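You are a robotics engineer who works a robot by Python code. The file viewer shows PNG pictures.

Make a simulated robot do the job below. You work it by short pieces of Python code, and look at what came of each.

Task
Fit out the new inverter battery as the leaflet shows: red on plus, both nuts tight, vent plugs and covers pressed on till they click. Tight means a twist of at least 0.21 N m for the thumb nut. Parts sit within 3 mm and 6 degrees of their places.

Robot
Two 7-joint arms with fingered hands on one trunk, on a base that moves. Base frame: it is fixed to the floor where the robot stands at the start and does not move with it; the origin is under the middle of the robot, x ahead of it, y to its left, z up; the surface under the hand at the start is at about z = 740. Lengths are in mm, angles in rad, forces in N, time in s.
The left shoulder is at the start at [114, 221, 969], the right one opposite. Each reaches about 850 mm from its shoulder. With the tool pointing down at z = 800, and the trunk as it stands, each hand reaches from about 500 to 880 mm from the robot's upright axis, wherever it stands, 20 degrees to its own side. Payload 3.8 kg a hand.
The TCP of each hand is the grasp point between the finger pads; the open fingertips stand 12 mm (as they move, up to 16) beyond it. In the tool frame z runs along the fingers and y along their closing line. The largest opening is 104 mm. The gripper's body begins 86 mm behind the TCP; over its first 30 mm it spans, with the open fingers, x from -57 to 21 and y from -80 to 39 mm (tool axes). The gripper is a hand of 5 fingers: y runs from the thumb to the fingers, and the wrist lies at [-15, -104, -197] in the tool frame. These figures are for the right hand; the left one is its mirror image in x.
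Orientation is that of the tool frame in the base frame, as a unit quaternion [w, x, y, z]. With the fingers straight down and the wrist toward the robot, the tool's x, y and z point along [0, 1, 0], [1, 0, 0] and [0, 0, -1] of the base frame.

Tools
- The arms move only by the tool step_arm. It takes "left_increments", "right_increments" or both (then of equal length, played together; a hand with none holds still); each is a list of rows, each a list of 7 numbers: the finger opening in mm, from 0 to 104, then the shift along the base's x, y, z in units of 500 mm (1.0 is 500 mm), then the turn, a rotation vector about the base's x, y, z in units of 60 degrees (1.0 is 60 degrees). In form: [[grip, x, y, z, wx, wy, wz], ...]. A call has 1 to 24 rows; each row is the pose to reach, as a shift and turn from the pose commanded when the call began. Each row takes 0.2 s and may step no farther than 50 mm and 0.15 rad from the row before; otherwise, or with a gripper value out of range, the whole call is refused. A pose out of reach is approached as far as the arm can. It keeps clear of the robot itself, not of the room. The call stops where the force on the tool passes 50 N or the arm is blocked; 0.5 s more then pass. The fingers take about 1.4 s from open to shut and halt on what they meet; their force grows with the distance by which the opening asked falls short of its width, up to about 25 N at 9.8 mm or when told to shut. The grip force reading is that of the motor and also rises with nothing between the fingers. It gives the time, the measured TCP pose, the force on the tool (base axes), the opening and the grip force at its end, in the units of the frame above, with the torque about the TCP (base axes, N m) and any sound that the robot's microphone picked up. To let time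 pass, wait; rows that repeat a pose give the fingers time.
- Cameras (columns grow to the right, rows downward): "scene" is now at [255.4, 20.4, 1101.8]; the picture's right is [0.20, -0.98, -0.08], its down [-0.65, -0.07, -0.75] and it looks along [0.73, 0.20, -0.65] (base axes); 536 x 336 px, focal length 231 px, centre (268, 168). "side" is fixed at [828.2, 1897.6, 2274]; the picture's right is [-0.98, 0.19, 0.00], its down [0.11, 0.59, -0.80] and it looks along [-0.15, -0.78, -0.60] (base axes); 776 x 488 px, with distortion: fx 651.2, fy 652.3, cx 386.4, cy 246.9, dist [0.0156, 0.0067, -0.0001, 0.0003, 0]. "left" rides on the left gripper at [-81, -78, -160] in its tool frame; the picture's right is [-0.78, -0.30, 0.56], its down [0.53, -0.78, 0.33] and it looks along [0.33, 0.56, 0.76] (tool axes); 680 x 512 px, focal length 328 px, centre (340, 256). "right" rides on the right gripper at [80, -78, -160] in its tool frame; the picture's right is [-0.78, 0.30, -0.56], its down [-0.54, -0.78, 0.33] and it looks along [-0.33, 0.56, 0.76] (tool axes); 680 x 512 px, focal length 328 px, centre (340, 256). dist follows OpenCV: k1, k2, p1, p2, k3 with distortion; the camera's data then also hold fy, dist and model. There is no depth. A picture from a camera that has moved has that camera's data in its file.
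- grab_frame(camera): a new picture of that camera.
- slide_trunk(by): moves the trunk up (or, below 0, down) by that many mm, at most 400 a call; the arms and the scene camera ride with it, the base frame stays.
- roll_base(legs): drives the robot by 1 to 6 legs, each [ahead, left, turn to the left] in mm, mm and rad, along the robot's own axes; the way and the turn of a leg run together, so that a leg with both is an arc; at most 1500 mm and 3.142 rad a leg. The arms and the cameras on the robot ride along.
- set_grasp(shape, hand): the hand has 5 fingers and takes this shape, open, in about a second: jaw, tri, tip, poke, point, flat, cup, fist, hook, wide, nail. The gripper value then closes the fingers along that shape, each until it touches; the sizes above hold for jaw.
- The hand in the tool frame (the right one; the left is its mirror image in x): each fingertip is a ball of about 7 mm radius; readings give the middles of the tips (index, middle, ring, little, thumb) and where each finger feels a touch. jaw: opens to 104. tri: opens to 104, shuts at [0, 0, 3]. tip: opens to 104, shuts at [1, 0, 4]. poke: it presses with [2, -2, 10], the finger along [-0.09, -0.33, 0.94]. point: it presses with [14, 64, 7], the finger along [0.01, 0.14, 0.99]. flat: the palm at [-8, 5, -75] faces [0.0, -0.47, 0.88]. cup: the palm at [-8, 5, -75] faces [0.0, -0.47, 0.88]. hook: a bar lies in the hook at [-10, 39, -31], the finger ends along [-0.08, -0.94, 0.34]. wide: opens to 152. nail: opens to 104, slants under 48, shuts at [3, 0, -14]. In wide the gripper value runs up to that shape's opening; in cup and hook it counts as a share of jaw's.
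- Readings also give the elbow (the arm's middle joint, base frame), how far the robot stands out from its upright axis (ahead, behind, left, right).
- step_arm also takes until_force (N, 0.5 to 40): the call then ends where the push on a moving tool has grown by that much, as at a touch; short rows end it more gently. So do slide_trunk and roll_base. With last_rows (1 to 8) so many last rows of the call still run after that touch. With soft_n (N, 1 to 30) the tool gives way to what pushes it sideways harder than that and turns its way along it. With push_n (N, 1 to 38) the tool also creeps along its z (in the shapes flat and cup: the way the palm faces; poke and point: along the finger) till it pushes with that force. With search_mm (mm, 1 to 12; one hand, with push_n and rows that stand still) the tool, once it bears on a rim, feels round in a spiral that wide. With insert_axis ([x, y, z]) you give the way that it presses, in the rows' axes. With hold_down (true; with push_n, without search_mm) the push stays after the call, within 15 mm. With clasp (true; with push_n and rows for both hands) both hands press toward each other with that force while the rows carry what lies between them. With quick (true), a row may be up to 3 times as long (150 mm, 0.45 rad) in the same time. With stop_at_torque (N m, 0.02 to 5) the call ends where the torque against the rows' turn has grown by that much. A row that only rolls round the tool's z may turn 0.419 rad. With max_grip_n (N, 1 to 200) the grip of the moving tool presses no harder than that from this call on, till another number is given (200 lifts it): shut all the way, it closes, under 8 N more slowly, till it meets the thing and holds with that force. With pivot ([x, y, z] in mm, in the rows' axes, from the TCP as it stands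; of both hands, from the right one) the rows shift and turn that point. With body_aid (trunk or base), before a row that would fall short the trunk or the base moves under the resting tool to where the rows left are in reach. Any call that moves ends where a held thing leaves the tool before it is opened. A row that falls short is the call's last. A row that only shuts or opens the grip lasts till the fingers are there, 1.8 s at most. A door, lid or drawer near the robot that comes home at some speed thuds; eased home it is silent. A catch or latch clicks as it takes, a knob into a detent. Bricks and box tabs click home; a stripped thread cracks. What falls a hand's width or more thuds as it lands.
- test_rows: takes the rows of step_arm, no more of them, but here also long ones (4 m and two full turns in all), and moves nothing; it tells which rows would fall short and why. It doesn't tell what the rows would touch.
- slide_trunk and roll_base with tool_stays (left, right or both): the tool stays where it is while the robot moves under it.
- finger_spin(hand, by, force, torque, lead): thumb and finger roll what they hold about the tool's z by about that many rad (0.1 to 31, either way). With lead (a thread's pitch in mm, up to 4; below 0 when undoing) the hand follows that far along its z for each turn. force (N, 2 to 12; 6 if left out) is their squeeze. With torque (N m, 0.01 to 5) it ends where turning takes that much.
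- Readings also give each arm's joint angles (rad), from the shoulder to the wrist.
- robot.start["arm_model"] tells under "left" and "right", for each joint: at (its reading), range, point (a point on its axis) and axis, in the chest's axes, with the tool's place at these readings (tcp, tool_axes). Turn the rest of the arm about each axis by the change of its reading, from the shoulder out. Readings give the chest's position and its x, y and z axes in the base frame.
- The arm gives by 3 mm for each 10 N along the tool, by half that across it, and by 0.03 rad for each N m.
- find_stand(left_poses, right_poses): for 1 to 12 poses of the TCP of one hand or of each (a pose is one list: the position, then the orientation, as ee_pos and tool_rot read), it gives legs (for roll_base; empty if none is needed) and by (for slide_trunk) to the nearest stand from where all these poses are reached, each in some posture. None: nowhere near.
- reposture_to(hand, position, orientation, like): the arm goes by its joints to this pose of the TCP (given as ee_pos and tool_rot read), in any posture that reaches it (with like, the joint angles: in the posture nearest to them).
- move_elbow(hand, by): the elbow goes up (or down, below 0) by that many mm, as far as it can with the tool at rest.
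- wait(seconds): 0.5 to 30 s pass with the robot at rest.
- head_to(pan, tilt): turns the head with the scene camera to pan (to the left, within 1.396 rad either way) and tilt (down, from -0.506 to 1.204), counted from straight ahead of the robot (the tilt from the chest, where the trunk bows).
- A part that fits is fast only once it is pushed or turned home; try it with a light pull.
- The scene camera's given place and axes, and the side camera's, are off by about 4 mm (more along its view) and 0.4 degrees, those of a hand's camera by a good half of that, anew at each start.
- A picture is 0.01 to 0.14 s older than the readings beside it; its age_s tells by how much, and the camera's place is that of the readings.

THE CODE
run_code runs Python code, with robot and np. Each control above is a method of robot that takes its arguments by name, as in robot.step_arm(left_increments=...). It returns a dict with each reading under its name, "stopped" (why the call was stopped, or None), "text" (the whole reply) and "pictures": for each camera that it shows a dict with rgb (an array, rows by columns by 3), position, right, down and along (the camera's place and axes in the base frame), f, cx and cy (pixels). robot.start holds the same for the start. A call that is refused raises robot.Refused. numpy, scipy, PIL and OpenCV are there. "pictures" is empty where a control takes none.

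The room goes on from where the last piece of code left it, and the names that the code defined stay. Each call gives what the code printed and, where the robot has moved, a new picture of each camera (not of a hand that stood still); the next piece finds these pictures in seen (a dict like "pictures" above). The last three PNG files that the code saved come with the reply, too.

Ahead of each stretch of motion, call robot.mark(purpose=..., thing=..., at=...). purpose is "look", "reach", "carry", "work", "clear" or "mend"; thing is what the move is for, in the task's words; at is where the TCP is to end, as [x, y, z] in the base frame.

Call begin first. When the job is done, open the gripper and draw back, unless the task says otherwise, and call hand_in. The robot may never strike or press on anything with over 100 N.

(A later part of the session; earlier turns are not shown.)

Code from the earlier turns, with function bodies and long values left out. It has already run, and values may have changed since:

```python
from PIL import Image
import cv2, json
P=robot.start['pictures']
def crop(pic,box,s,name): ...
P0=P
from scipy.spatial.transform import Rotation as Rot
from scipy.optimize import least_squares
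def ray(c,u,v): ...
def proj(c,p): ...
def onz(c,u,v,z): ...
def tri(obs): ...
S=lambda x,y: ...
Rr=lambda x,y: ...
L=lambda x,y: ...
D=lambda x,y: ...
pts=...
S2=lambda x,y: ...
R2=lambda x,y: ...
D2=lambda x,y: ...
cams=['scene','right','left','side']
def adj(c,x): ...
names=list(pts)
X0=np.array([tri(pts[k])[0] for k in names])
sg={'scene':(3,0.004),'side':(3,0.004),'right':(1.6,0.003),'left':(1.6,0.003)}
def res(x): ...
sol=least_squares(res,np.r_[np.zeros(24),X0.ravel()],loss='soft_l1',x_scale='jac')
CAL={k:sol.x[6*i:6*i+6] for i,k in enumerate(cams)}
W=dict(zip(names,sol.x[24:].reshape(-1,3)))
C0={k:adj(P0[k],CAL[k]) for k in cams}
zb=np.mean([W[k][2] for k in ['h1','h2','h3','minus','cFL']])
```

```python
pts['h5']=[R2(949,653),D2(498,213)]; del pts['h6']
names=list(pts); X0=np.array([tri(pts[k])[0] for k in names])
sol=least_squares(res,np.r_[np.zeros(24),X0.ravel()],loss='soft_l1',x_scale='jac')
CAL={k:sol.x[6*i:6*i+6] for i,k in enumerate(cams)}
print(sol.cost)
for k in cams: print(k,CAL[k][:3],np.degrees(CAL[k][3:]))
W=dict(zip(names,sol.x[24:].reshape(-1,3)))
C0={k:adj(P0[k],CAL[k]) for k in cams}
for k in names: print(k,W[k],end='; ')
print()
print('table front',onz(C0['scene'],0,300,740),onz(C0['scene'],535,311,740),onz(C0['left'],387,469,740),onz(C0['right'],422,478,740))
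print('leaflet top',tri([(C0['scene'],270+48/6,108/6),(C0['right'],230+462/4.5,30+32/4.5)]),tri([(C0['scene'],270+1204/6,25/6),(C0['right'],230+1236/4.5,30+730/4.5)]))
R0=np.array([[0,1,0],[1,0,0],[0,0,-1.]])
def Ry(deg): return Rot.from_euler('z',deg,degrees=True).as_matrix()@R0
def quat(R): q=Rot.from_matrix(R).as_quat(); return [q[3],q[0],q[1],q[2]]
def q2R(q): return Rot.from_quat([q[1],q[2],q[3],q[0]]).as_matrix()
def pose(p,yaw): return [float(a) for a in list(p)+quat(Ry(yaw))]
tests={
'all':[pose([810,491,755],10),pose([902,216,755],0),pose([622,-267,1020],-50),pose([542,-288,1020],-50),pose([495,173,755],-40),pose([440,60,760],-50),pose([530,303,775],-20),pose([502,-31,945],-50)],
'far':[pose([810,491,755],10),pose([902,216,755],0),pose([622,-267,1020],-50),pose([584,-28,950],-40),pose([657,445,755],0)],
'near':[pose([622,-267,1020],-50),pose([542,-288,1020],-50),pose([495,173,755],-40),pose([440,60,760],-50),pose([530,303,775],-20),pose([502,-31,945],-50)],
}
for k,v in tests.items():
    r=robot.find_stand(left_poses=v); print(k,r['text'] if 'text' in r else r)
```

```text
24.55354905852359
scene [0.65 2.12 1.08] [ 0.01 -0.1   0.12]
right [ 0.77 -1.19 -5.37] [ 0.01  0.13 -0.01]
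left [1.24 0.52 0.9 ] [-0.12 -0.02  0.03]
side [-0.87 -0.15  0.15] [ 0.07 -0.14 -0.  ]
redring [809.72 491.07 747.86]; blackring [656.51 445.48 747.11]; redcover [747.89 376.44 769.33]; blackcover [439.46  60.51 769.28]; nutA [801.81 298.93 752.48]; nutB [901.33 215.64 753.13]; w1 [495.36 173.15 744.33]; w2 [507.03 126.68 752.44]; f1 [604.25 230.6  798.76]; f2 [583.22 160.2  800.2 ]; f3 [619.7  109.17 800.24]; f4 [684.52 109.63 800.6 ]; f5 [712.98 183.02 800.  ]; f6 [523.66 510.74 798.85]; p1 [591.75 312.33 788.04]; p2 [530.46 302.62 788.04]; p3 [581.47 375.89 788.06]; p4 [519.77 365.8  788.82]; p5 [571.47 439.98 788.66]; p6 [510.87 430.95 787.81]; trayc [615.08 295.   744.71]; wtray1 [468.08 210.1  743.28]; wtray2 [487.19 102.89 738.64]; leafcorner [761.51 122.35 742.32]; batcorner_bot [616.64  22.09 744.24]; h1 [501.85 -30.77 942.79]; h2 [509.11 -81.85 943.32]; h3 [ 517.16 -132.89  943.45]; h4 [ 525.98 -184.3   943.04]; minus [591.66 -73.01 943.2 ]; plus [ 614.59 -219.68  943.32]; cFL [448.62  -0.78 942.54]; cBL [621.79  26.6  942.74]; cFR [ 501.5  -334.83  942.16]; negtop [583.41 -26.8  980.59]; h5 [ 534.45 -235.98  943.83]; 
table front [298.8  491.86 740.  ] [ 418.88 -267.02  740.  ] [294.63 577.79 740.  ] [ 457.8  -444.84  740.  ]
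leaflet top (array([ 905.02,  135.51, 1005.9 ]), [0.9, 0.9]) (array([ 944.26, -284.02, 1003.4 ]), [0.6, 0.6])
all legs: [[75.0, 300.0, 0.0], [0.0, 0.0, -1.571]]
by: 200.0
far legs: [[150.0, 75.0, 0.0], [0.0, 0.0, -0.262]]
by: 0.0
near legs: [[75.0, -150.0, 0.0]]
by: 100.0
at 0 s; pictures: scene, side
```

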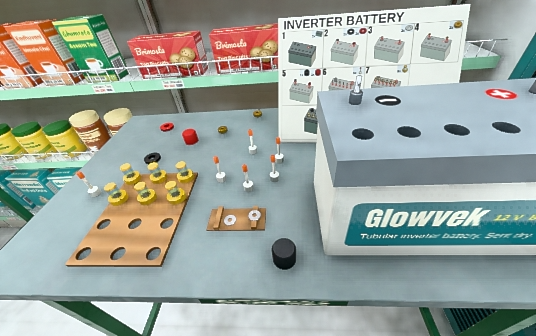

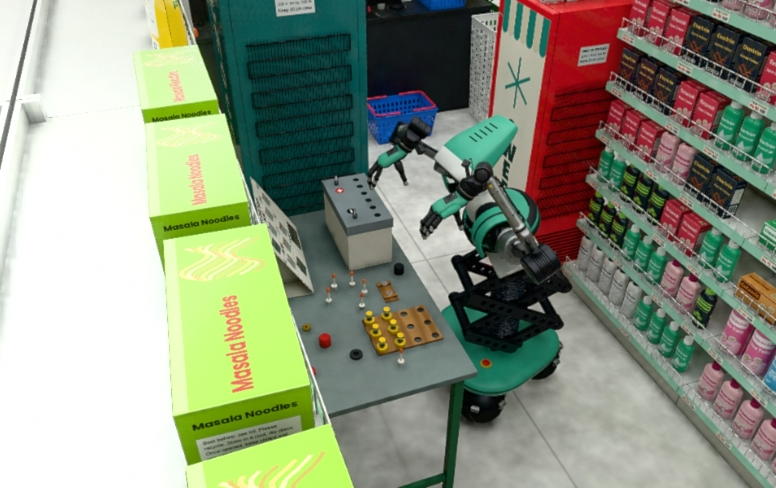

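```python
AM=robot.start['arm_model']
def fk(hand,q,chest_p,chest_R):
    m=AM[hand]; T=np.eye(4); pts_=[]
    for i in range(7):
        a=np.array(m['axis'][i]);a/=np.linalg.norm(a);p=np.array(m['point'][i])
        pts_.append(T[:3,:3]@p+T[:3,3])
        R=Rot.from_rotvec(a*(q[i]-m['at'][i])).as_matrix()
        Ti=np.eye(4);Ti[:3,:3]=R;Ti[:3,3]=p-R@p;T=T@Ti
    tcp=T[:3,:3]@np.array(m['tcp'])+T[:3,3]; Rt=T[:3,:3]@np.array(m['tool_axes']).T
    return chest_R@tcp+chest_p, chest_R@Rt, np.array(pts_)@chest_R.T+chest_p
st=robot.start
cp=np.array(st['chest position']); cR=np.array(st['chest axes']).T
print(fk('left',st['left_joint angles'],cp,cR))
def ik(hand,p,R,cp,cR,q0):
    rg=np.array(AM[hand]['range']); mid=rg.mean(1); hw=(rg[:,1]-rg[:,0])/2
    def f(q):
        t,Rt,_=fk(hand,q,cp,cR)
        return np.r_[(t-p),300*Rot.from_matrix(Rt@R.T).as_rotvec(),0.6*((q-mid)/hw)**3,0.1*(q-q0)]
    s=least_squares(f,np.clip(q0,rg[:,0]+.03,rg[:,1]-.03),bounds=(rg[:,0]+.02,rg[:,1]-.02),max_nfev=60)
    return s.x,np.linalg.norm(s.fun[:6])
q0=np.array(st['left_joint angles'])
T={'rr':([810,491,755],[10]),'nB':([902,216,755],[0]),'+hi':([622,-267,1020],[-50,-35]),'h6hi':([542,-288,1020],[-55,-35]),'w1':([495,173,755],[0,-40,-80]),'bc':([440,60,760],[-30,-60,-90]),'p2':([530,303,775],[0,-30]),'h1':([502,-31,945],[-40,0]),'f6':([524,511,790],[0,30])}
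for d in [(100,0),(120,-30)]:
  print(d)
  for k,(p,ys) in T.items():
    for y in ys:
        q,e=ik('left',np.array(p,float),Ry(y),cp+[d[0],d[1],0],cR,q0)
        J=fk('left',q,cp+[d[0],d[1],0],cR)[2]
        print(' ',k,y,round(e,1),q,'elb',J[3].round(),'wr',J[5].round())
```

```text
(array([ 370.51,  359.49, 1134.77]), array([[ 0.,  1.,  0.],
       [ 1., -0., -0.],
       [-0.,  0., -1.]]), array([[ 114.68,  151.9 ,  969.46],
       [ 114.68,  220.9 ,  969.46],
       [ 106.75,  304.91,  992.81],
       [ 102.62,  495.32, 1072.72],
       [ 155.78,  474.22, 1165.57],
       [ 265.95,  374.61, 1331.92],
       [ 299.11,  374.61, 1288.02]]))
(100, 0)
  rr 10 0.0 [ 1.38  0.94 -0.63  1.11  0.98 -1.17  0.13] elb [384. 447. 889.] wr [705. 488. 952.]
  nB 0 18.5 [-1.13  2.55  1.39  1.07  1.32 -0.88  0.61] elb [473. 361. 980.] wr [777. 240. 950.]
  +hi -50 196.5 [-0.66  2.55  1.57  1.97  1.67 -0.79  0.68] elb [ 436.  360. 1102.] wr [ 516.   44. 1149.]
  +hi -35 205.2 [-0.63  2.55  1.57  2.    1.56 -0.88  0.98] elb [ 433.  360. 1107.] wr [ 503.   42. 1152.]
  h6hi -55 199.0 [-0.56  2.55  1.57  2.08  1.76 -0.76  0.72] elb [ 422.  360. 1123.] wr [ 468.   36. 1157.]
  h6hi -35 212.0 [-0.51  2.55  1.57  2.12  1.64 -0.88  1.11] elb [ 415.  360. 1133.] wr [ 450.   34. 1161.]
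  w1 0 63.6 [-0.98  1.96  1.32  2.49  1.06 -1.37  1.37] elb [350. 480. 992.] wr [466. 174. 962.]
  w1 -40 35.0 [ 0.43  0.98 -0.01  2.49  1.19 -1.45  0.14] elb [252. 464. 809.] wr [467. 260. 953.]
  w1 -80 0.0 [ 0.58  1.36 -0.21  2.39  1.76 -1.17 -0.59] elb [257. 505. 908.] wr [492. 278. 952.]
  bc -30 69.7 [-0.88  2.38  1.31  2.49  1.17 -1.2   1.31] elb [ 437.  402. 1033.] wr [427.  79. 969.]
  bc -60 48.0 [-0.94  2.1   1.29  2.49  1.42 -0.87  0.44] elb [ 382.  459. 1005.] wr [458. 142. 961.]
  bc -90 6.9 [-0.68  2.06  1.02  2.49  1.87 -0.71 -0.36] elb [ 362.  466. 1034.] wr [463. 163. 957.]
  p2 0 19.4 [-0.26  1.2   0.76  2.49  1.1  -1.35  0.65] elb [180. 500. 887.] wr [447. 329. 976.]
  p2 -30 0.0 [-0.05  0.96  0.67  2.42  1.33 -1.43 -0.06] elb [173. 471. 821.] wr [447. 368. 972.]
  h1 -40 0.0 [-0.35  2.5   1.42  2.23  1.81 -1.05  0.96] elb [ 385.  373. 1154.] wr [ 432.   48. 1142.]
  h1 0 37.8 [-0.44  2.55  1.57  2.28  1.67 -1.49  1.69] elb [ 404.  360. 1145.] wr [ 399.   31. 1141.]
  f6 0 0.0 [-0.17  0.89  1.05  2.07  1.26 -1.49 -0.11] elb [142. 464. 822.] wr [420. 526. 987.]
  f6 30 0.0 [-0.26  0.92  1.03  2.23  0.94 -1.53  0.53] elb [134. 469. 836.] wr [426. 472. 987.]
(120, -30)
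  rr 10 0.0 [ 1.33  1.01 -0.59  1.13  1.04 -1.16  0.08] elb [386. 430. 891.] wr [705. 488. 952.]
  nB 0 0.0 [-1.    2.55  1.15  1.06  1.53 -0.8   0.57] elb [ 489.  332. 1007.] wr [798. 231. 952.]
  +hi -50 167.8 [-0.62  2.55  1.57  1.98  1.72 -0.84  0.68] elb [ 451.  330. 1110.] wr [ 526.   13. 1159.]
  +hi -35 176.9 [-0.59  2.55  1.57  2.02  1.61 -0.93  0.98] elb [ 447.  330. 1116.] wr [ 512.   11. 1161.]
  h6hi -55 171.2 [-0.51  2.55  1.57  2.1   1.81 -0.79  0.73] elb [ 435.  330. 1133.] wr [ 475.    5. 1166.]
  h6hi -35 184.8 [-0.46  2.55  1.57  2.13  1.7  -0.91  1.12] elb [ 426.  330. 1143.] wr [ 455.    3. 1170.]
  w1 0 82.4 [-1.01  1.78  1.36  2.49  1.12 -1.32  1.18] elb [322. 471. 980.] wr [490. 188. 965.]
  w1 -40 45.0 [-1.02  1.44  1.33  2.49  1.53 -0.94  0.07] elb [226. 484. 961.] wr [477. 271. 952.]
  w1 -80 0.0 [-0.01  1.29  0.4   2.44  1.8  -1.25 -0.68] elb [234. 475. 895.] wr [492. 278. 952.]
  bc -30 96.2 [-0.9   2.26  1.33  2.49  1.25 -1.19  1.16] elb [ 436.  397. 1023.] wr [461.  72. 975.]
  bc -60 69.6 [-0.98  1.95  1.32  2.49  1.55 -0.9   0.23] elb [368. 451. 991.] wr [486. 145. 960.]
  bc -90 26.9 [-0.89  1.9   1.21  2.49  1.9  -0.88 -0.48] elb [353. 458. 996.] wr [488. 160. 956.]
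  p2 0 21.6 [-0.31  1.02  0.88  2.49  1.14 -1.4   0.45] elb [164. 452. 855.] wr [447. 333. 976.]
  p2 -30 0.0 [-0.1   0.84  0.8   2.42  1.37 -1.52 -0.19] elb [171. 423. 801.] wr [447. 368. 972.]
  h1 -40 0.0 [-0.26  2.38  1.38  2.34  1.87 -1.04  0.93] elb [ 377.  372. 1151.] wr [ 432.   48. 1142.]
  h1 0 14.1 [-0.38  2.55  1.57  2.32  1.73 -1.52  1.72] elb [ 412.  330. 1157.] wr [ 399.    2. 1142.]
  f6 0 0.0 [-0.2   0.86  1.13  2.01  1.29 -1.51 -0.21] elb [152. 430. 821.] wr [420. 526. 987.]
  f6 30 0.0 [-0.37  0.89  1.15  2.18  1.01 -1.47  0.44] elb [133. 435. 842.] wr [426. 472. 987.]
at 0 s; pictures: none, as the robot has not moved
```

```python
import time
def rod(a,t):
    K=np.array([[0,-a[2],a[1]],[a[2],0,-a[0]],[-a[1],a[0],0]]); return np.eye(3)+np.sin(t)*K+(1-np.cos(t))*K@K
MM={h:dict(a=np.array(AM[h]['axis'])/np.linalg.norm(AM[h]['axis'],axis=1)[:,None],p=np.array(AM[h]['point']),at=np.array(AM[h]['at']),rg=np.array(AM[h]['range']),tcp=np.array(AM[h]['tcp']),R=np.array(AM[h]['tool_axes']).T) for h in AM}
def fkj(h,q,cp,cR):
    m=MM[h];R=cR.copy();t=np.array(cp,float);Ps=[];As=[]
    for i in range(7):
        Ps.append(R@m['p'][i]+t);As.append(R@m['a'][i])
        Ri=rod(m['a'][i],q[i]-m['at'][i]); t=t+R@(m['p'][i]-Ri@m['p'][i]);R=R@Ri
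    tcp=R@m['tcp']+t;Ps=np.array(Ps);As=np.array(As)
    J=np.r_[np.cross(As,tcp-Ps).T,300*As.T]
    return tcp,R@m['R'],Ps,J
def ik(h,p,R,cp,cR,q0,n=80,ns=0.15):
    rg=MM[h]['rg'];mid=rg.mean(1);hw=(rg[:,1]-rg[:,0])/2;q=np.array(q0,float)
    for it in range(n):
        t,Rt,Ps,J=fkj(h,q,cp,cR)
        e=np.r_[p-t,300*Rot.from_matrix(R@Rt.T).as_rotvec()]
        en=np.linalg.norm(e); e=e*min(1,80/(en+1e-9))
        Jp=J.T@np.linalg.inv(J@J.T+100*np.eye(6))
        g=-((q-mid)/hw)**5
        dq=Jp@e+(np.eye(7)-Jp@J)@g*(ns if it<n-8 else 0)
        q=np.clip(q+np.clip(dq,-.3,.3),rg[:,0]+.02,rg[:,1]-.02)
    return q,en,Ps
seeds=[np.array([1.4,0.9,-0.6,1.1,1,-1.2,0.1]),np.array([2.48,0.218,-1.105,1.553,1.702,-2.007,1.862]),np.array([2.0,0.5,-1.2,1.2,1.5,-1.,0.]),q0]
for d in [(100,0)]:
  print(d)
  for k,(p,ys) in T.items():
    for y in ys:
        outs=[ik('left',np.array(p,float),Ry(y),cp+[d[0],d[1],0],cR,s) for s in seeds[:3]]
        q,e,J=min(outs,key=lambda o:o[1])
        print(' ',k,y,round(e,1),q,'elb',J[3].round(),'wr',J[5].round())
```

```text
(100, 0)
  rr 10 0.0 [ 1.41  0.97 -0.71  1.11  1.02 -1.14  0.15] elb [382. 450. 896.] wr [705. 488. 952.]
  nB 0 0.0 [ 1.77  0.48 -1.23  0.91  1.02 -1.07  0.45] elb [484. 330. 930.] wr [798. 231. 952.]
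  +hi -50 0.0 [ 2.38 -0.31 -1.27  0.88  1.55 -1.35  0.4 ] elb [ 456.  106. 1091.] wr [ 566. -177. 1217.]
  +hi -35 0.0 [ 2.43 -0.34 -1.31  0.88  1.46 -1.42  0.69] elb [ 447.   96. 1098.] wr [ 545. -195. 1217.]
  h6hi -55 0.0 [ 2.42 -0.29 -1.26  1.11  1.58 -1.35  0.55] elb [ 453.  111. 1100.] wr [ 494. -194. 1217.]
  h6hi -35 0.0 [ 2.5  -0.34 -1.31  1.09  1.5  -1.45  0.91] elb [ 437.   96. 1115.] wr [ 465. -216. 1217.]
  w1 0 159.3 [ 0.85  1.45 -0.59  2.49  0.81 -1.46  1.32] elb [260. 509. 936.] wr [467. 253. 937.]
  w1 -40 88.5 [ 1.48  1.67 -1.19  2.49  1.29 -0.88  0.39] elb [218. 514. 980.] wr [460. 292. 951.]
  w1 -80 0.0 [ 1.39  1.51 -1.06  2.39  1.87 -1.01 -0.63] elb [259. 511. 959.] wr [492. 278. 952.]
  bc -30 175.5 [ 1.32  1.1  -1.12  2.49  0.79 -1.51  1.1 ] elb [350. 468. 888.] wr [460. 161. 927.]
  bc -60 114.0 [ 1.09  1.15 -0.83  2.49  1.14 -1.23  0.39] elb [322. 478. 877.] wr [467. 188. 938.]
  bc -90 14.8 [ 1.19  1.05 -0.88  2.49  1.53 -1.23 -0.26] elb [347. 463. 871.] wr [465. 168. 955.]
  p2 0 46.7 [ 1.58  1.9  -1.23  2.49  1.15 -1.    0.86] elb [ 155.  506. 1003.] wr [440. 343. 974.]
  p2 -30 0.0 [ 1.58  1.92 -1.24  2.42  1.64 -0.82 -0.  ] elb [ 149.  505. 1005.] wr [447. 368. 972.]
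  h1 -40 0.0 [ 2.24  0.6  -1.23  2.23  1.54 -1.45  1.  ] elb [ 457.  364. 1053.] wr [ 432.   48. 1142.]
  h1 0 0.0 [ 2.53  0.41 -1.43  2.16  1.58 -1.7   1.75] elb [ 447.  309. 1126.] wr [ 398.  -16. 1142.]
  f6 0 0.0 [ 1.77  2.11 -1.41  2.07  1.68 -0.89 -0.04] elb [ 93. 486. 996.] wr [420. 526. 987.]
  f6 30 0.0 [ 1.63  2.11 -1.29  2.23  1.24 -0.98  0.82] elb [  98.  486. 1017.] wr [426. 472. 987.]
at 0 s; pictures: none, as the robot has not moved
```

```python
def ony(c,u,v,y):
    o,d=ray(c,u,v); return o+d*(y-o[1])/d[1]
c=C0['side']
for uv in [(452,259),(449,298),(460,222),(470,240),(486,258),(447,345)]:
    print(uv,[ony(c,*uv,y).round() for y in (-100,0,100,170)])
# cabinet edge
o1,d1=ray(C0['side'],366,100);o2,d2=ray(C0['right'],520,497)
A=np.array([d1[:2],-d2[:2]]).T;t=np.linalg.solve(A,(o2-o1)[:2]);print('cab edge',o1+t[0]*d1,o2+t[1]*d2)
print('table corners',onz(c,477,373,740),'leg foot',onz(c,447,488,0), 'base', [onz(c,u,v,300).round() for u,v in [(440,315),(480,392),(558,345)]])
crop(P['side'],(400,90,620,440),3.4,'a.png')
```

```text
(452, 259) [array([ 185., -100.,  640.]), array([217.,   0., 722.]), array([249., 100., 804.]), array([272., 170., 861.])]
(449, 298) [array([ 185., -100.,  430.]), array([217.,   0., 522.]), array([249., 100., 614.]), array([272., 170., 679.])]
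(460, 222) [array([ 163., -100.,  820.]), array([197.,   0., 893.]), array([230., 100., 966.]), array([ 253.,  170., 1017.])]
(470, 240) [array([ 116., -100.,  727.]), array([151.,  -0., 804.]), array([187., 100., 882.]), array([212., 170., 936.])]
(486, 258) [array([  39., -100.,  624.]), array([ 79.,  -0., 707.]), array([118., 100., 790.]), array([146., 170., 847.])]
(447, 345) [array([ 178., -100.,  146.]), array([210.,   0., 253.]), array([243., 100., 359.]), array([266., 170., 434.])]
cab edge [ 467.02 -469.73 1190.04] [ 467.02 -469.73  917.4 ]
table corners [298.88 591.02 740.  ] leg foot [331.03 505.25   0.  ] base [array([ 208., -139.,  300.]), array([164., 312., 300.]), array([-232.,  130.,  300.])]
at 0 s; pictures: a.png
```

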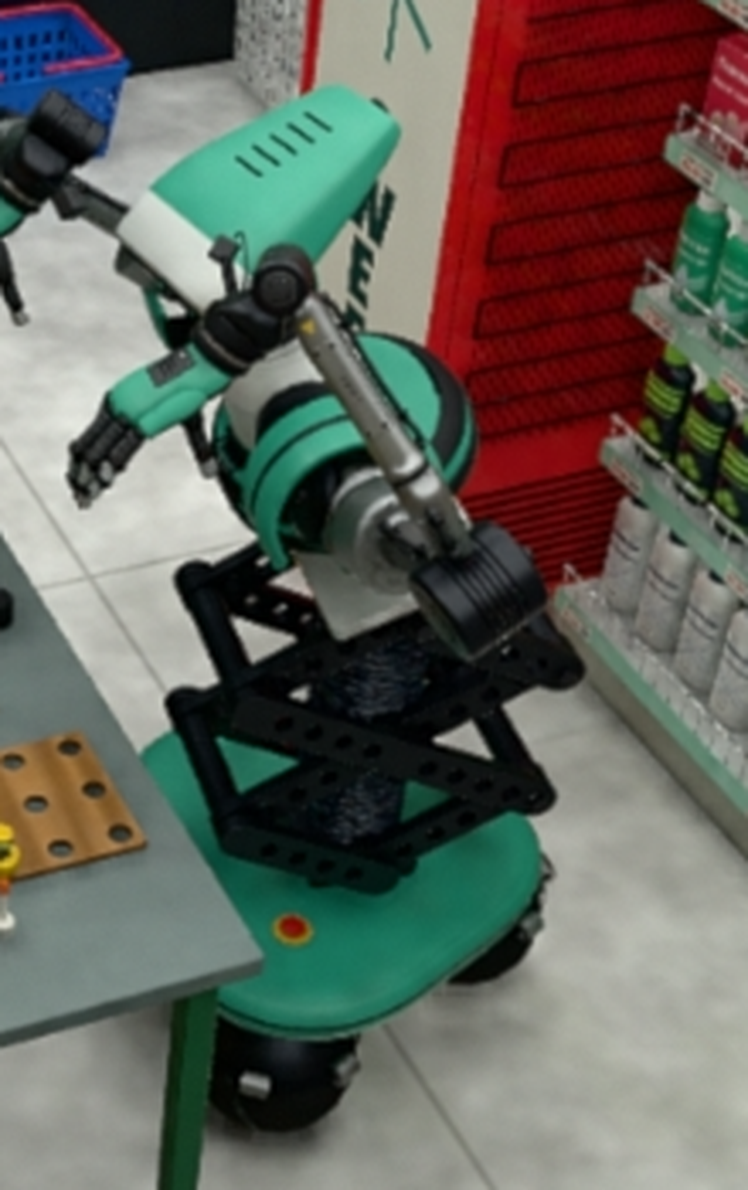

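```python
from PIL import ImageDraw
def rect(c,cen,half=30,s=8,circ=(),label=None):
    n=int(2*half*s); g=(np.arange(n)+.5)/s-half
    yy,xx=np.meshgrid(cen[1]-g,cen[0]-g)
    uv=proj(c,np.stack([xx.ravel(),yy.ravel(),np.full(n*n,cen[2])],1)).reshape(n,n,2).astype(np.float32)-.5
    im=Image.fromarray(cv2.remap(c['rgb'],uv[...,0],uv[...,1],cv2.INTER_CUBIC)); d=ImageDraw.Draw(im)
    for k in range(-int(half//5)*5,int(half)+1,5):
        a=n/2+k*s; l=12 if k%10==0 else 6
        d.line([a,0,a,l],fill=(255,0,255));d.line([0,a,l,a],fill=(255,0,255))
    d.line([n/2-4,n/2,n/2+4,n/2],fill=(0,255,0));d.line([n/2,n/2-4,n/2,n/2+4],fill=(0,255,0))
    for r in circ: d.ellipse([n/2-r*s,n/2-r*s,n/2+r*s,n/2+r*s],outline=(0,255,255))
    if label: d.text((14,14),label,fill=(255,255,0))
    return im
def sheet(ims,name,cols=3):
    w=max(i.width for i in ims);h=max(i.height for i in ims);rows=(len(ims)+cols-1)//cols
    o=Image.new('RGB',(w*min(cols,len(ims)),h*rows))
    for k,i in enumerate(ims):o.paste(i,(w*(k%cols),h*(k//cols)))
    o.save(name)
sheet([rect(C0['right'],W['redring'],30,6,[20,9],'redring'),rect(C0['left'],W['blackring'],30,6,[20,9],'blackring'),rect(C0['right'],W['blackcover'],30,6,[17],'cover'),
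rect(C0['right'],W['nutA'],30,6,[12,4],'nut'),rect(C0['right'],W['w1'],30,6,[12,4],'w1'),rect(C0['right'],W['w2'],30,6,[12,4],'w2'),
rect(C0['right'],W['h1'],30,6,[11],'h1'),rect(C0['right'],[583.5,-27,942.5],30,6,[8.5],'post'),rect(C0['right'],[583.2,160.2,753],30,6,[10],'float'),
rect(C0['right'],W['p1'],30,6,[11],'plugtop'),rect(C0['right'],W['p1']-[0,0,26],30,6,[18],'plugflange'),rect(C0['right'],W['f2'],30,6,[4.5],'ftip')],'a.png',4)
```

```text
at 0 s; pictures: a.png
```

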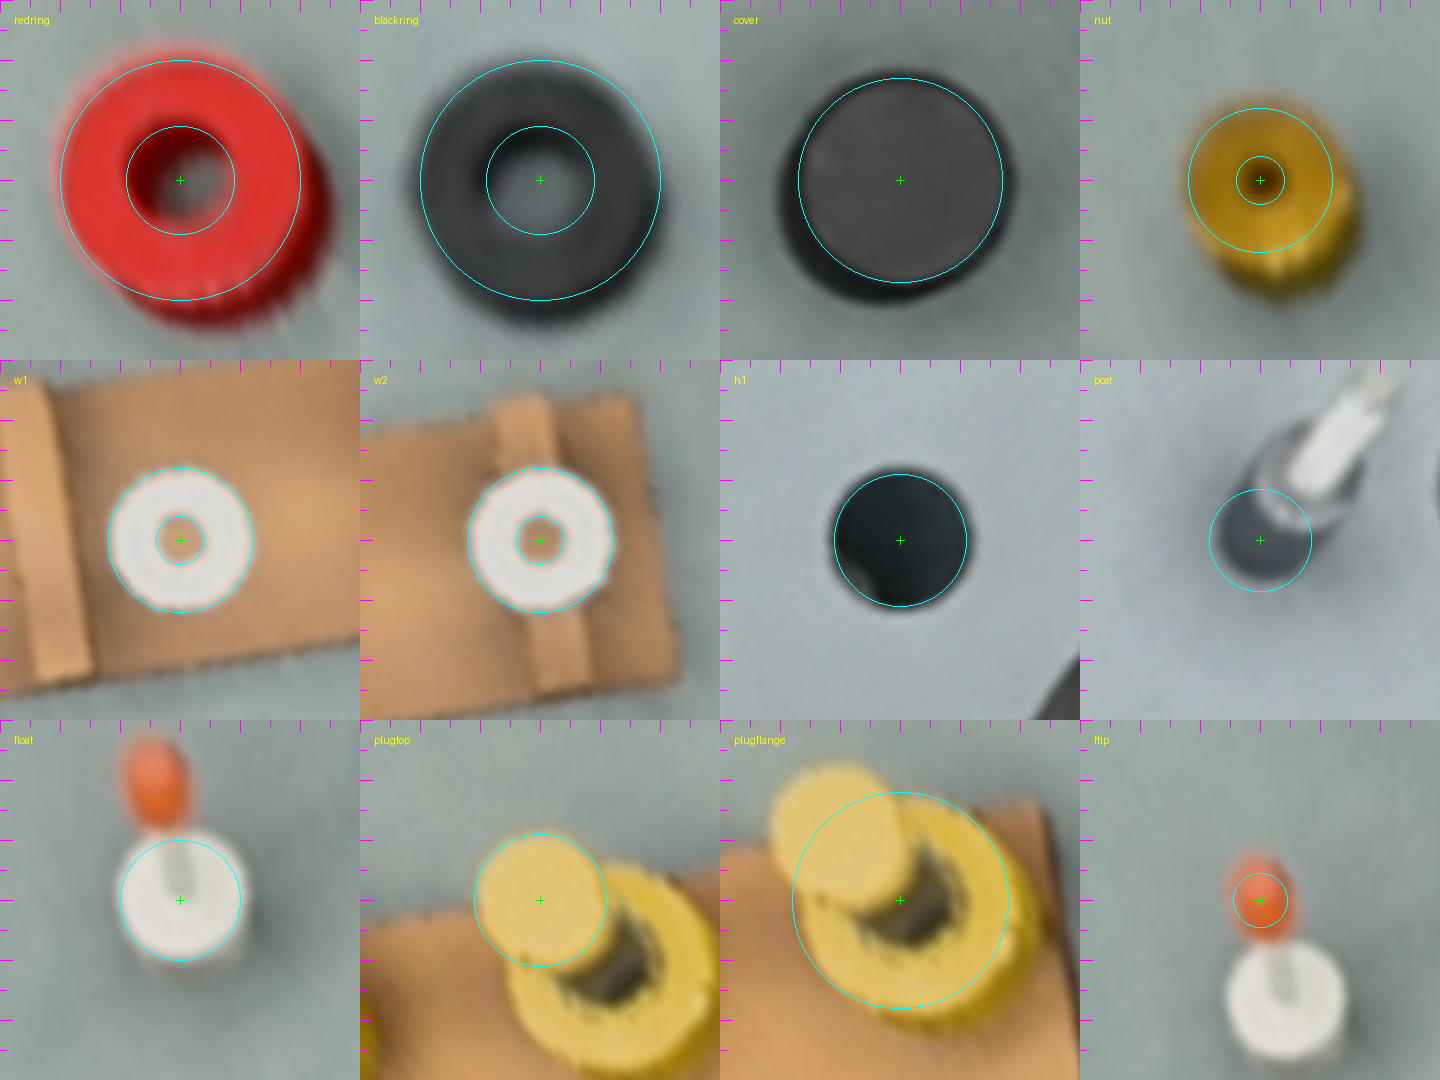

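```python
LAST=dict(robot.start)
def upd(r):
    for k,v in r.items():
        if k not in('pictures',): LAST[k]=v
    return r
def cur(h='left'): return np.array(LAST[h+'_ee_pos'],float),q2R(LAST[h+'_tool_rot'])
def yawof(R): return np.degrees(np.arctan2(R[1,1],R[0,1]))
def brief(r,h='left'):
    p,R=cur(h); tilt=np.degrees(Rot.from_matrix(R@Ry(yawof(R)).T).as_rotvec())
    print(f"t={r.get('time_s')} stop={r.get('stopped')} p={p} yaw={yawof(R):.1f} tilt={tilt[:2]} F={r.get(h+'_contact_force')} T={r.get(h+'_wrist_torque')} open={r.get(h+'_opening')} gf={r.get(h+'_grip_force')}")
    extra={k:v for k,v in r.items() if k not in robot.start and k!='pictures'}
    if extra: print('   ',extra)
def dense(P,rad=60):
    P=[np.array(p,float) for p in P]; out=[P[0]]
    for i in range(1,len(P)-1):
        a,b,c=P[i-1],P[i],P[i+1]; la=np.linalg.norm(b-a);lc=np.linalg.norm(c-b)
        ra=min(rad,la*(.5 if i>1 else .7));rc=min(rad,lc*(.5 if i<len(P)-2 else .7))
        s=b+(a-b)*ra/max(la,1e-6);e=b+(c-b)*rc/max(lc,1e-6)
        for t in np.linspace(0,1,12): out.append((1-t)**2*s+2*t*(1-t)*b+t*t*e)
    out.append(P[-1]); return np.array(out)
def prof(n,a=2.5):
    if n<=2: return np.arange(1,n+1)/n
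    k=np.arange(n)+.5; v=np.minimum(1,np.minimum(k,n-k)/a+.08); return np.cumsum(v)/v.sum()
def rows_to(h,vias,R1=None,grip=None,vmax=46,n=None,rad=60,rr=(0,1),g0=None,gr=(0,1)):
    p0,Rs=cur(h); D=dense([p0]+list(vias),rad); s=np.r_[0,np.cumsum(np.linalg.norm(np.diff(D,axis=0),axis=1))]
    rv=np.zeros(3) if R1 is None else Rot.from_matrix(R1@Rs.T).as_rotvec()
    for m in ([n] if n else range(1,25)):
        f=prof(m); pos=np.stack([np.interp(f*s[-1],s,D[:,i]) for i in range(3)],1)-p0
        fr=np.clip((f-rr[0])/(rr[1]-rr[0]),0,1)
        if np.max(np.linalg.norm(np.diff(np.r_[[[0,0,0]],pos],axis=0),axis=1))<=vmax and np.max(np.diff(np.r_[0,fr]))*np.linalg.norm(rv)<=0.14: break
    else:
        if not n: raise Exception('too long')
    fg=np.clip((f-gr[0])/(gr[1]-gr[0]),0,1)
    g=np.full(m,grip) if g0 is None else g0+(grip-g0)*fg
    return [[float(g[i])]+list(pos[i]/500)+list(rv*fr[i]/np.radians(60)) for i in range(m)]
def step(rows,h='left',**kw):
    r=upd(robot.step_arm(**{h+'_increments':rows},**kw)); brief(r,h); return r
robot.mark(purpose='reach',thing='black ring',at=[656,445,820])
r=upd(robot.roll_base(legs=[[120,-90,0]])); print(r['text'])
r=upd(robot.set_grasp(shape='nail',hand='left')); print(r['text'])
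```

```text
time_s: 1.8
left_ee_pos: [490.8, 269.4, 1134.2]
left_tool_rot: [0.0, 0.706, 0.708, 0.0]
left_contact_force: [-0.2, 0.3, -0.3]
left_wrist_torque: [0.0, 0.01, 0.04]
left_opening: 103.6
left_grip_force: 0.1
left_shape: jaw
left_fingertips: [[-6.3, 58.6, 2.9], [11.7, 59.1, 3.6], [27.3, 60.2, 0.0], [43.2, 57.0, -18.9], [-0.5, -59.5, 2.6]]
left_joint angles: [0.705, 1.857, 0.744, 1.848, 1.963, -1.873, 0.487]
left_elbow: [220.2, 401.5, 1077.2]
right_ee_pos: [591.0, -56.2, 1108.1]
right_tool_rot: [0.001, 0.706, 0.708, 0.0]
right_contact_force: [0.0, -0.2, 0.7]
right_wrist_torque: [-0.01, -0.06, 0.01]
right_opening: 103.6
right_grip_force: 0.0
right_shape: jaw
right_fingertips: [[6.6, 57.7, 2.9], [-11.4, 58.9, 4.6], [-27.3, 58.5, 0.8], [-43.2, 57.1, -19.2], [0.0, -59.6, 1.9]]
right_joint angles: [2.48, 0.218, -1.105, 1.555, -1.7, 2.007, -1.861]
right_elbow: [482.4, -349.3, 1128.6]
trunk travel left (down, up): [-75.0, 381.0]
robot x, y, heading: [121.5, -96.4, -0.002]
stands out: [547.0, 385.0, 568.0, 359.0]
chest position: [197.4, -91.7, 983.8]
chest axes: [[0.9299, 0.0018, -0.3677], [-0.0024, 1.0, -0.001], [0.3677, 0.0018, 0.9299]]
head pan, tilt: [0.218, 0.346]
time_s: 2.7
left_ee_pos: [490.3, 266.7, 1134.8]
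left_tool_rot: [0.0, 0.706, 0.708, 0.0]
left_contact_force: [0.0, 0.1, -0.2]
left_wrist_torque: [0.02, -0.02, -0.03]
left_opening: 97.8
left_grip_force: 0.1
left_shape: nail
left_fingertips: [[-0.1, 58.1, 2.3], [9.5, -2.6, -44.8], [25.1, -7.0, -51.8], [36.7, -9.0, -56.1], [-0.5, -59.5, 2.6]]
left_joint angles: [0.705, 1.857, 0.744, 1.848, 1.963, -1.873, 0.487]
left_elbow: [223.3, 398.8, 1073.2]
right_ee_pos: [593.6, -56.4, 1106.3]
right_tool_rot: [0.0, 0.707, 0.707, 0.0]
right_contact_force: [-0.3, -0.5, 0.6]
right_wrist_torque: [0.0, 0.01, 0.02]
right_opening: 103.6
right_grip_force: 0.1
right_shape: jaw
right_fingertips: [[6.6, 57.7, 2.9], [-11.4, 58.9, 4.6], [-27.3, 58.5, 0.8], [-43.2, 57.1, -19.2], [0.0, -59.6, 1.9]]
right_joint angles: [2.48, 0.218, -1.105, 1.553, -1.7, 2.007, -1.862]
right_elbow: [478.7, -350.7, 1131.6]
trunk travel left (down, up): [-75.0, 381.0]
robot x, y, heading: [121.5, -96.3, -0.002]
stands out: [548.0, 385.0, 567.0, 359.0]
chest position: [199.4, -91.6, 984.2]
chest axes: [[0.9295, 0.002, -0.3688], [-0.0022, 1.0, -0.0001], [0.3688, 0.0009, 0.9295]]
head pan, tilt: [0.218, 0.346]
at 3 s; pictures: scene, right, left, side
```

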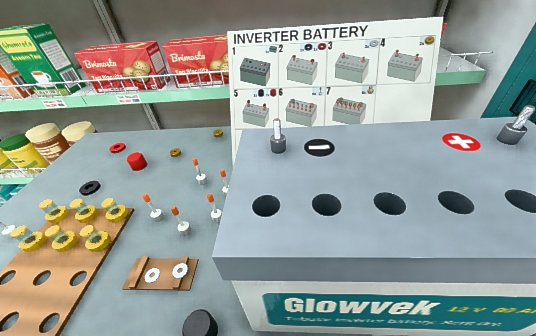

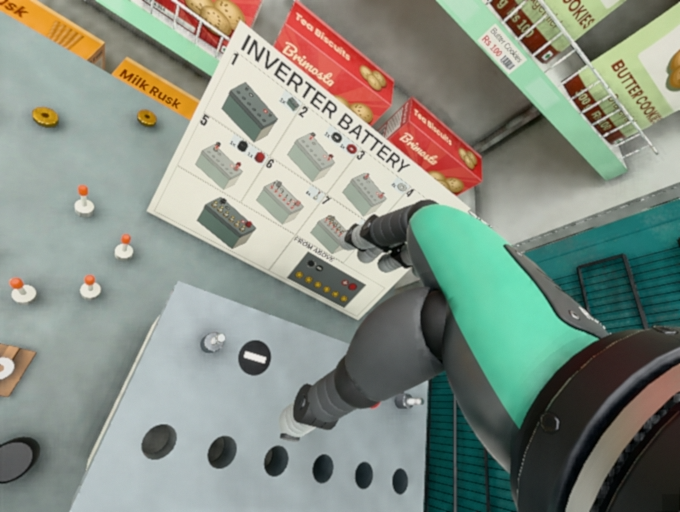

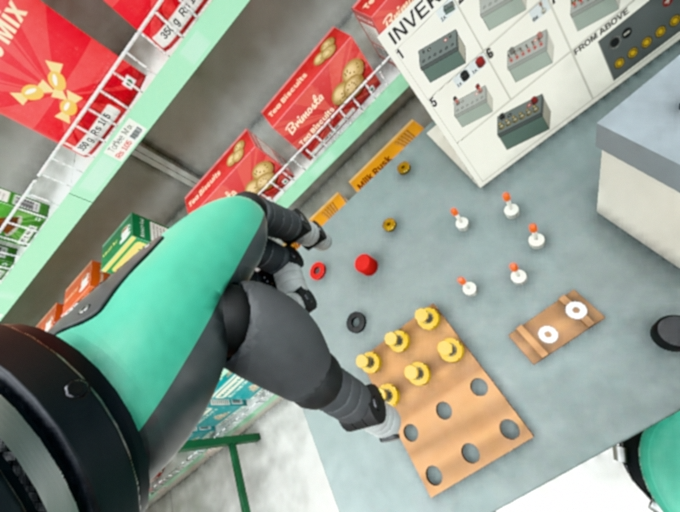

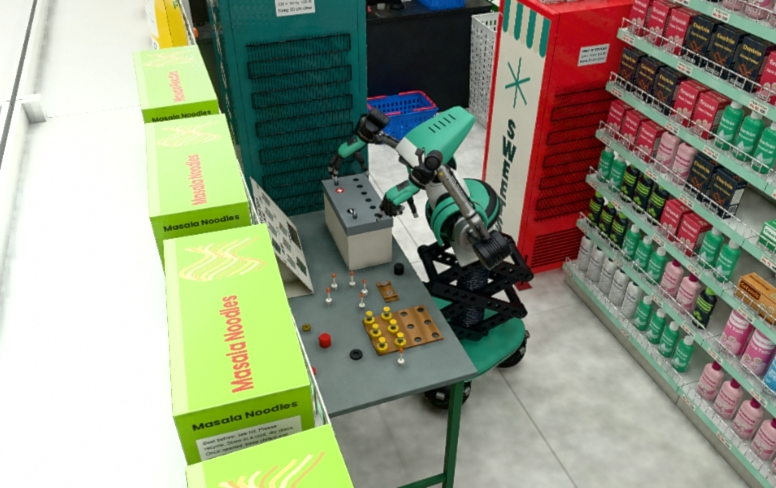

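```python
P1=dict(seen)
crop(P1['scene'],(225,10,450,130),6,'a.png')
crop(P1['right'],(140,20,440,330),4,'b.png')
crop(P1['left'],(380,0,680,190),4.5,'c.png')
for PP,rd in ((P0,robot.start),(P1,LAST)):
  for h in ('left','right'):
    c=PP[h]; p=np.array(rd[h+'_ee_pos']);R=q2R(rd[h+'_tool_rot'])
    t,Rt,_,_=fkj(h,rd[h+'_joint angles'],np.array(rd['chest position']),np.array(rd['chest axes']).T)
    print(h,'cam',c['position'],'cam in tool',R.T@(c['position']-p),np.round(R.T@c['along']*100,2),'fk',t,'read',p, 'cam in fk',Rt.T@(c['position']-t))
  print(PP['scene']['position'])
```

```text
left cam [ 292.4  279.6 1294.9] cam in tool [ -80.76  -78.   -160.77] [33.52 55.49 76.15] fk [ 370.51  359.49 1134.77] read [ 370.4  359.9 1133.9] cam in fk [ -79.98  -77.96 -160.16]
right cam [ 394.4  114.9 1265.1] cam in tool [  79.7  -78.9 -158.1] [-33.58  55.58  76.05] fk [ 472.85   34.18 1107.44] read [ 473.3   35.2 1107. ] cam in fk [  80.67  -78.5  -157.67]
[ 255.4   20.4 1101.8]
left cam [ 412.7  185.9 1294.1] cam in tool [ -80.58  -77.83 -159.3 ] [33.29 55.55 76.2 ] fk [ 491.19  268.45 1135.05] read [ 490.3  266.7 1134.8] cam in fk [ -82.6   -78.51 -159.  ]
right cam [ 515.6   23.5 1265.9] cam in tool [  79.9  -78.  -159.6] [-33.27  55.71  76.09] fk [ 593.99  -56.39 1107.59] read [ 593.6  -56.4 1106.3] cam in fk [  80.07  -78.45 -158.19]
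[ 376.9  -71.3 1101.9]
at 3 s; pictures: a.png, b.png, c.png
```

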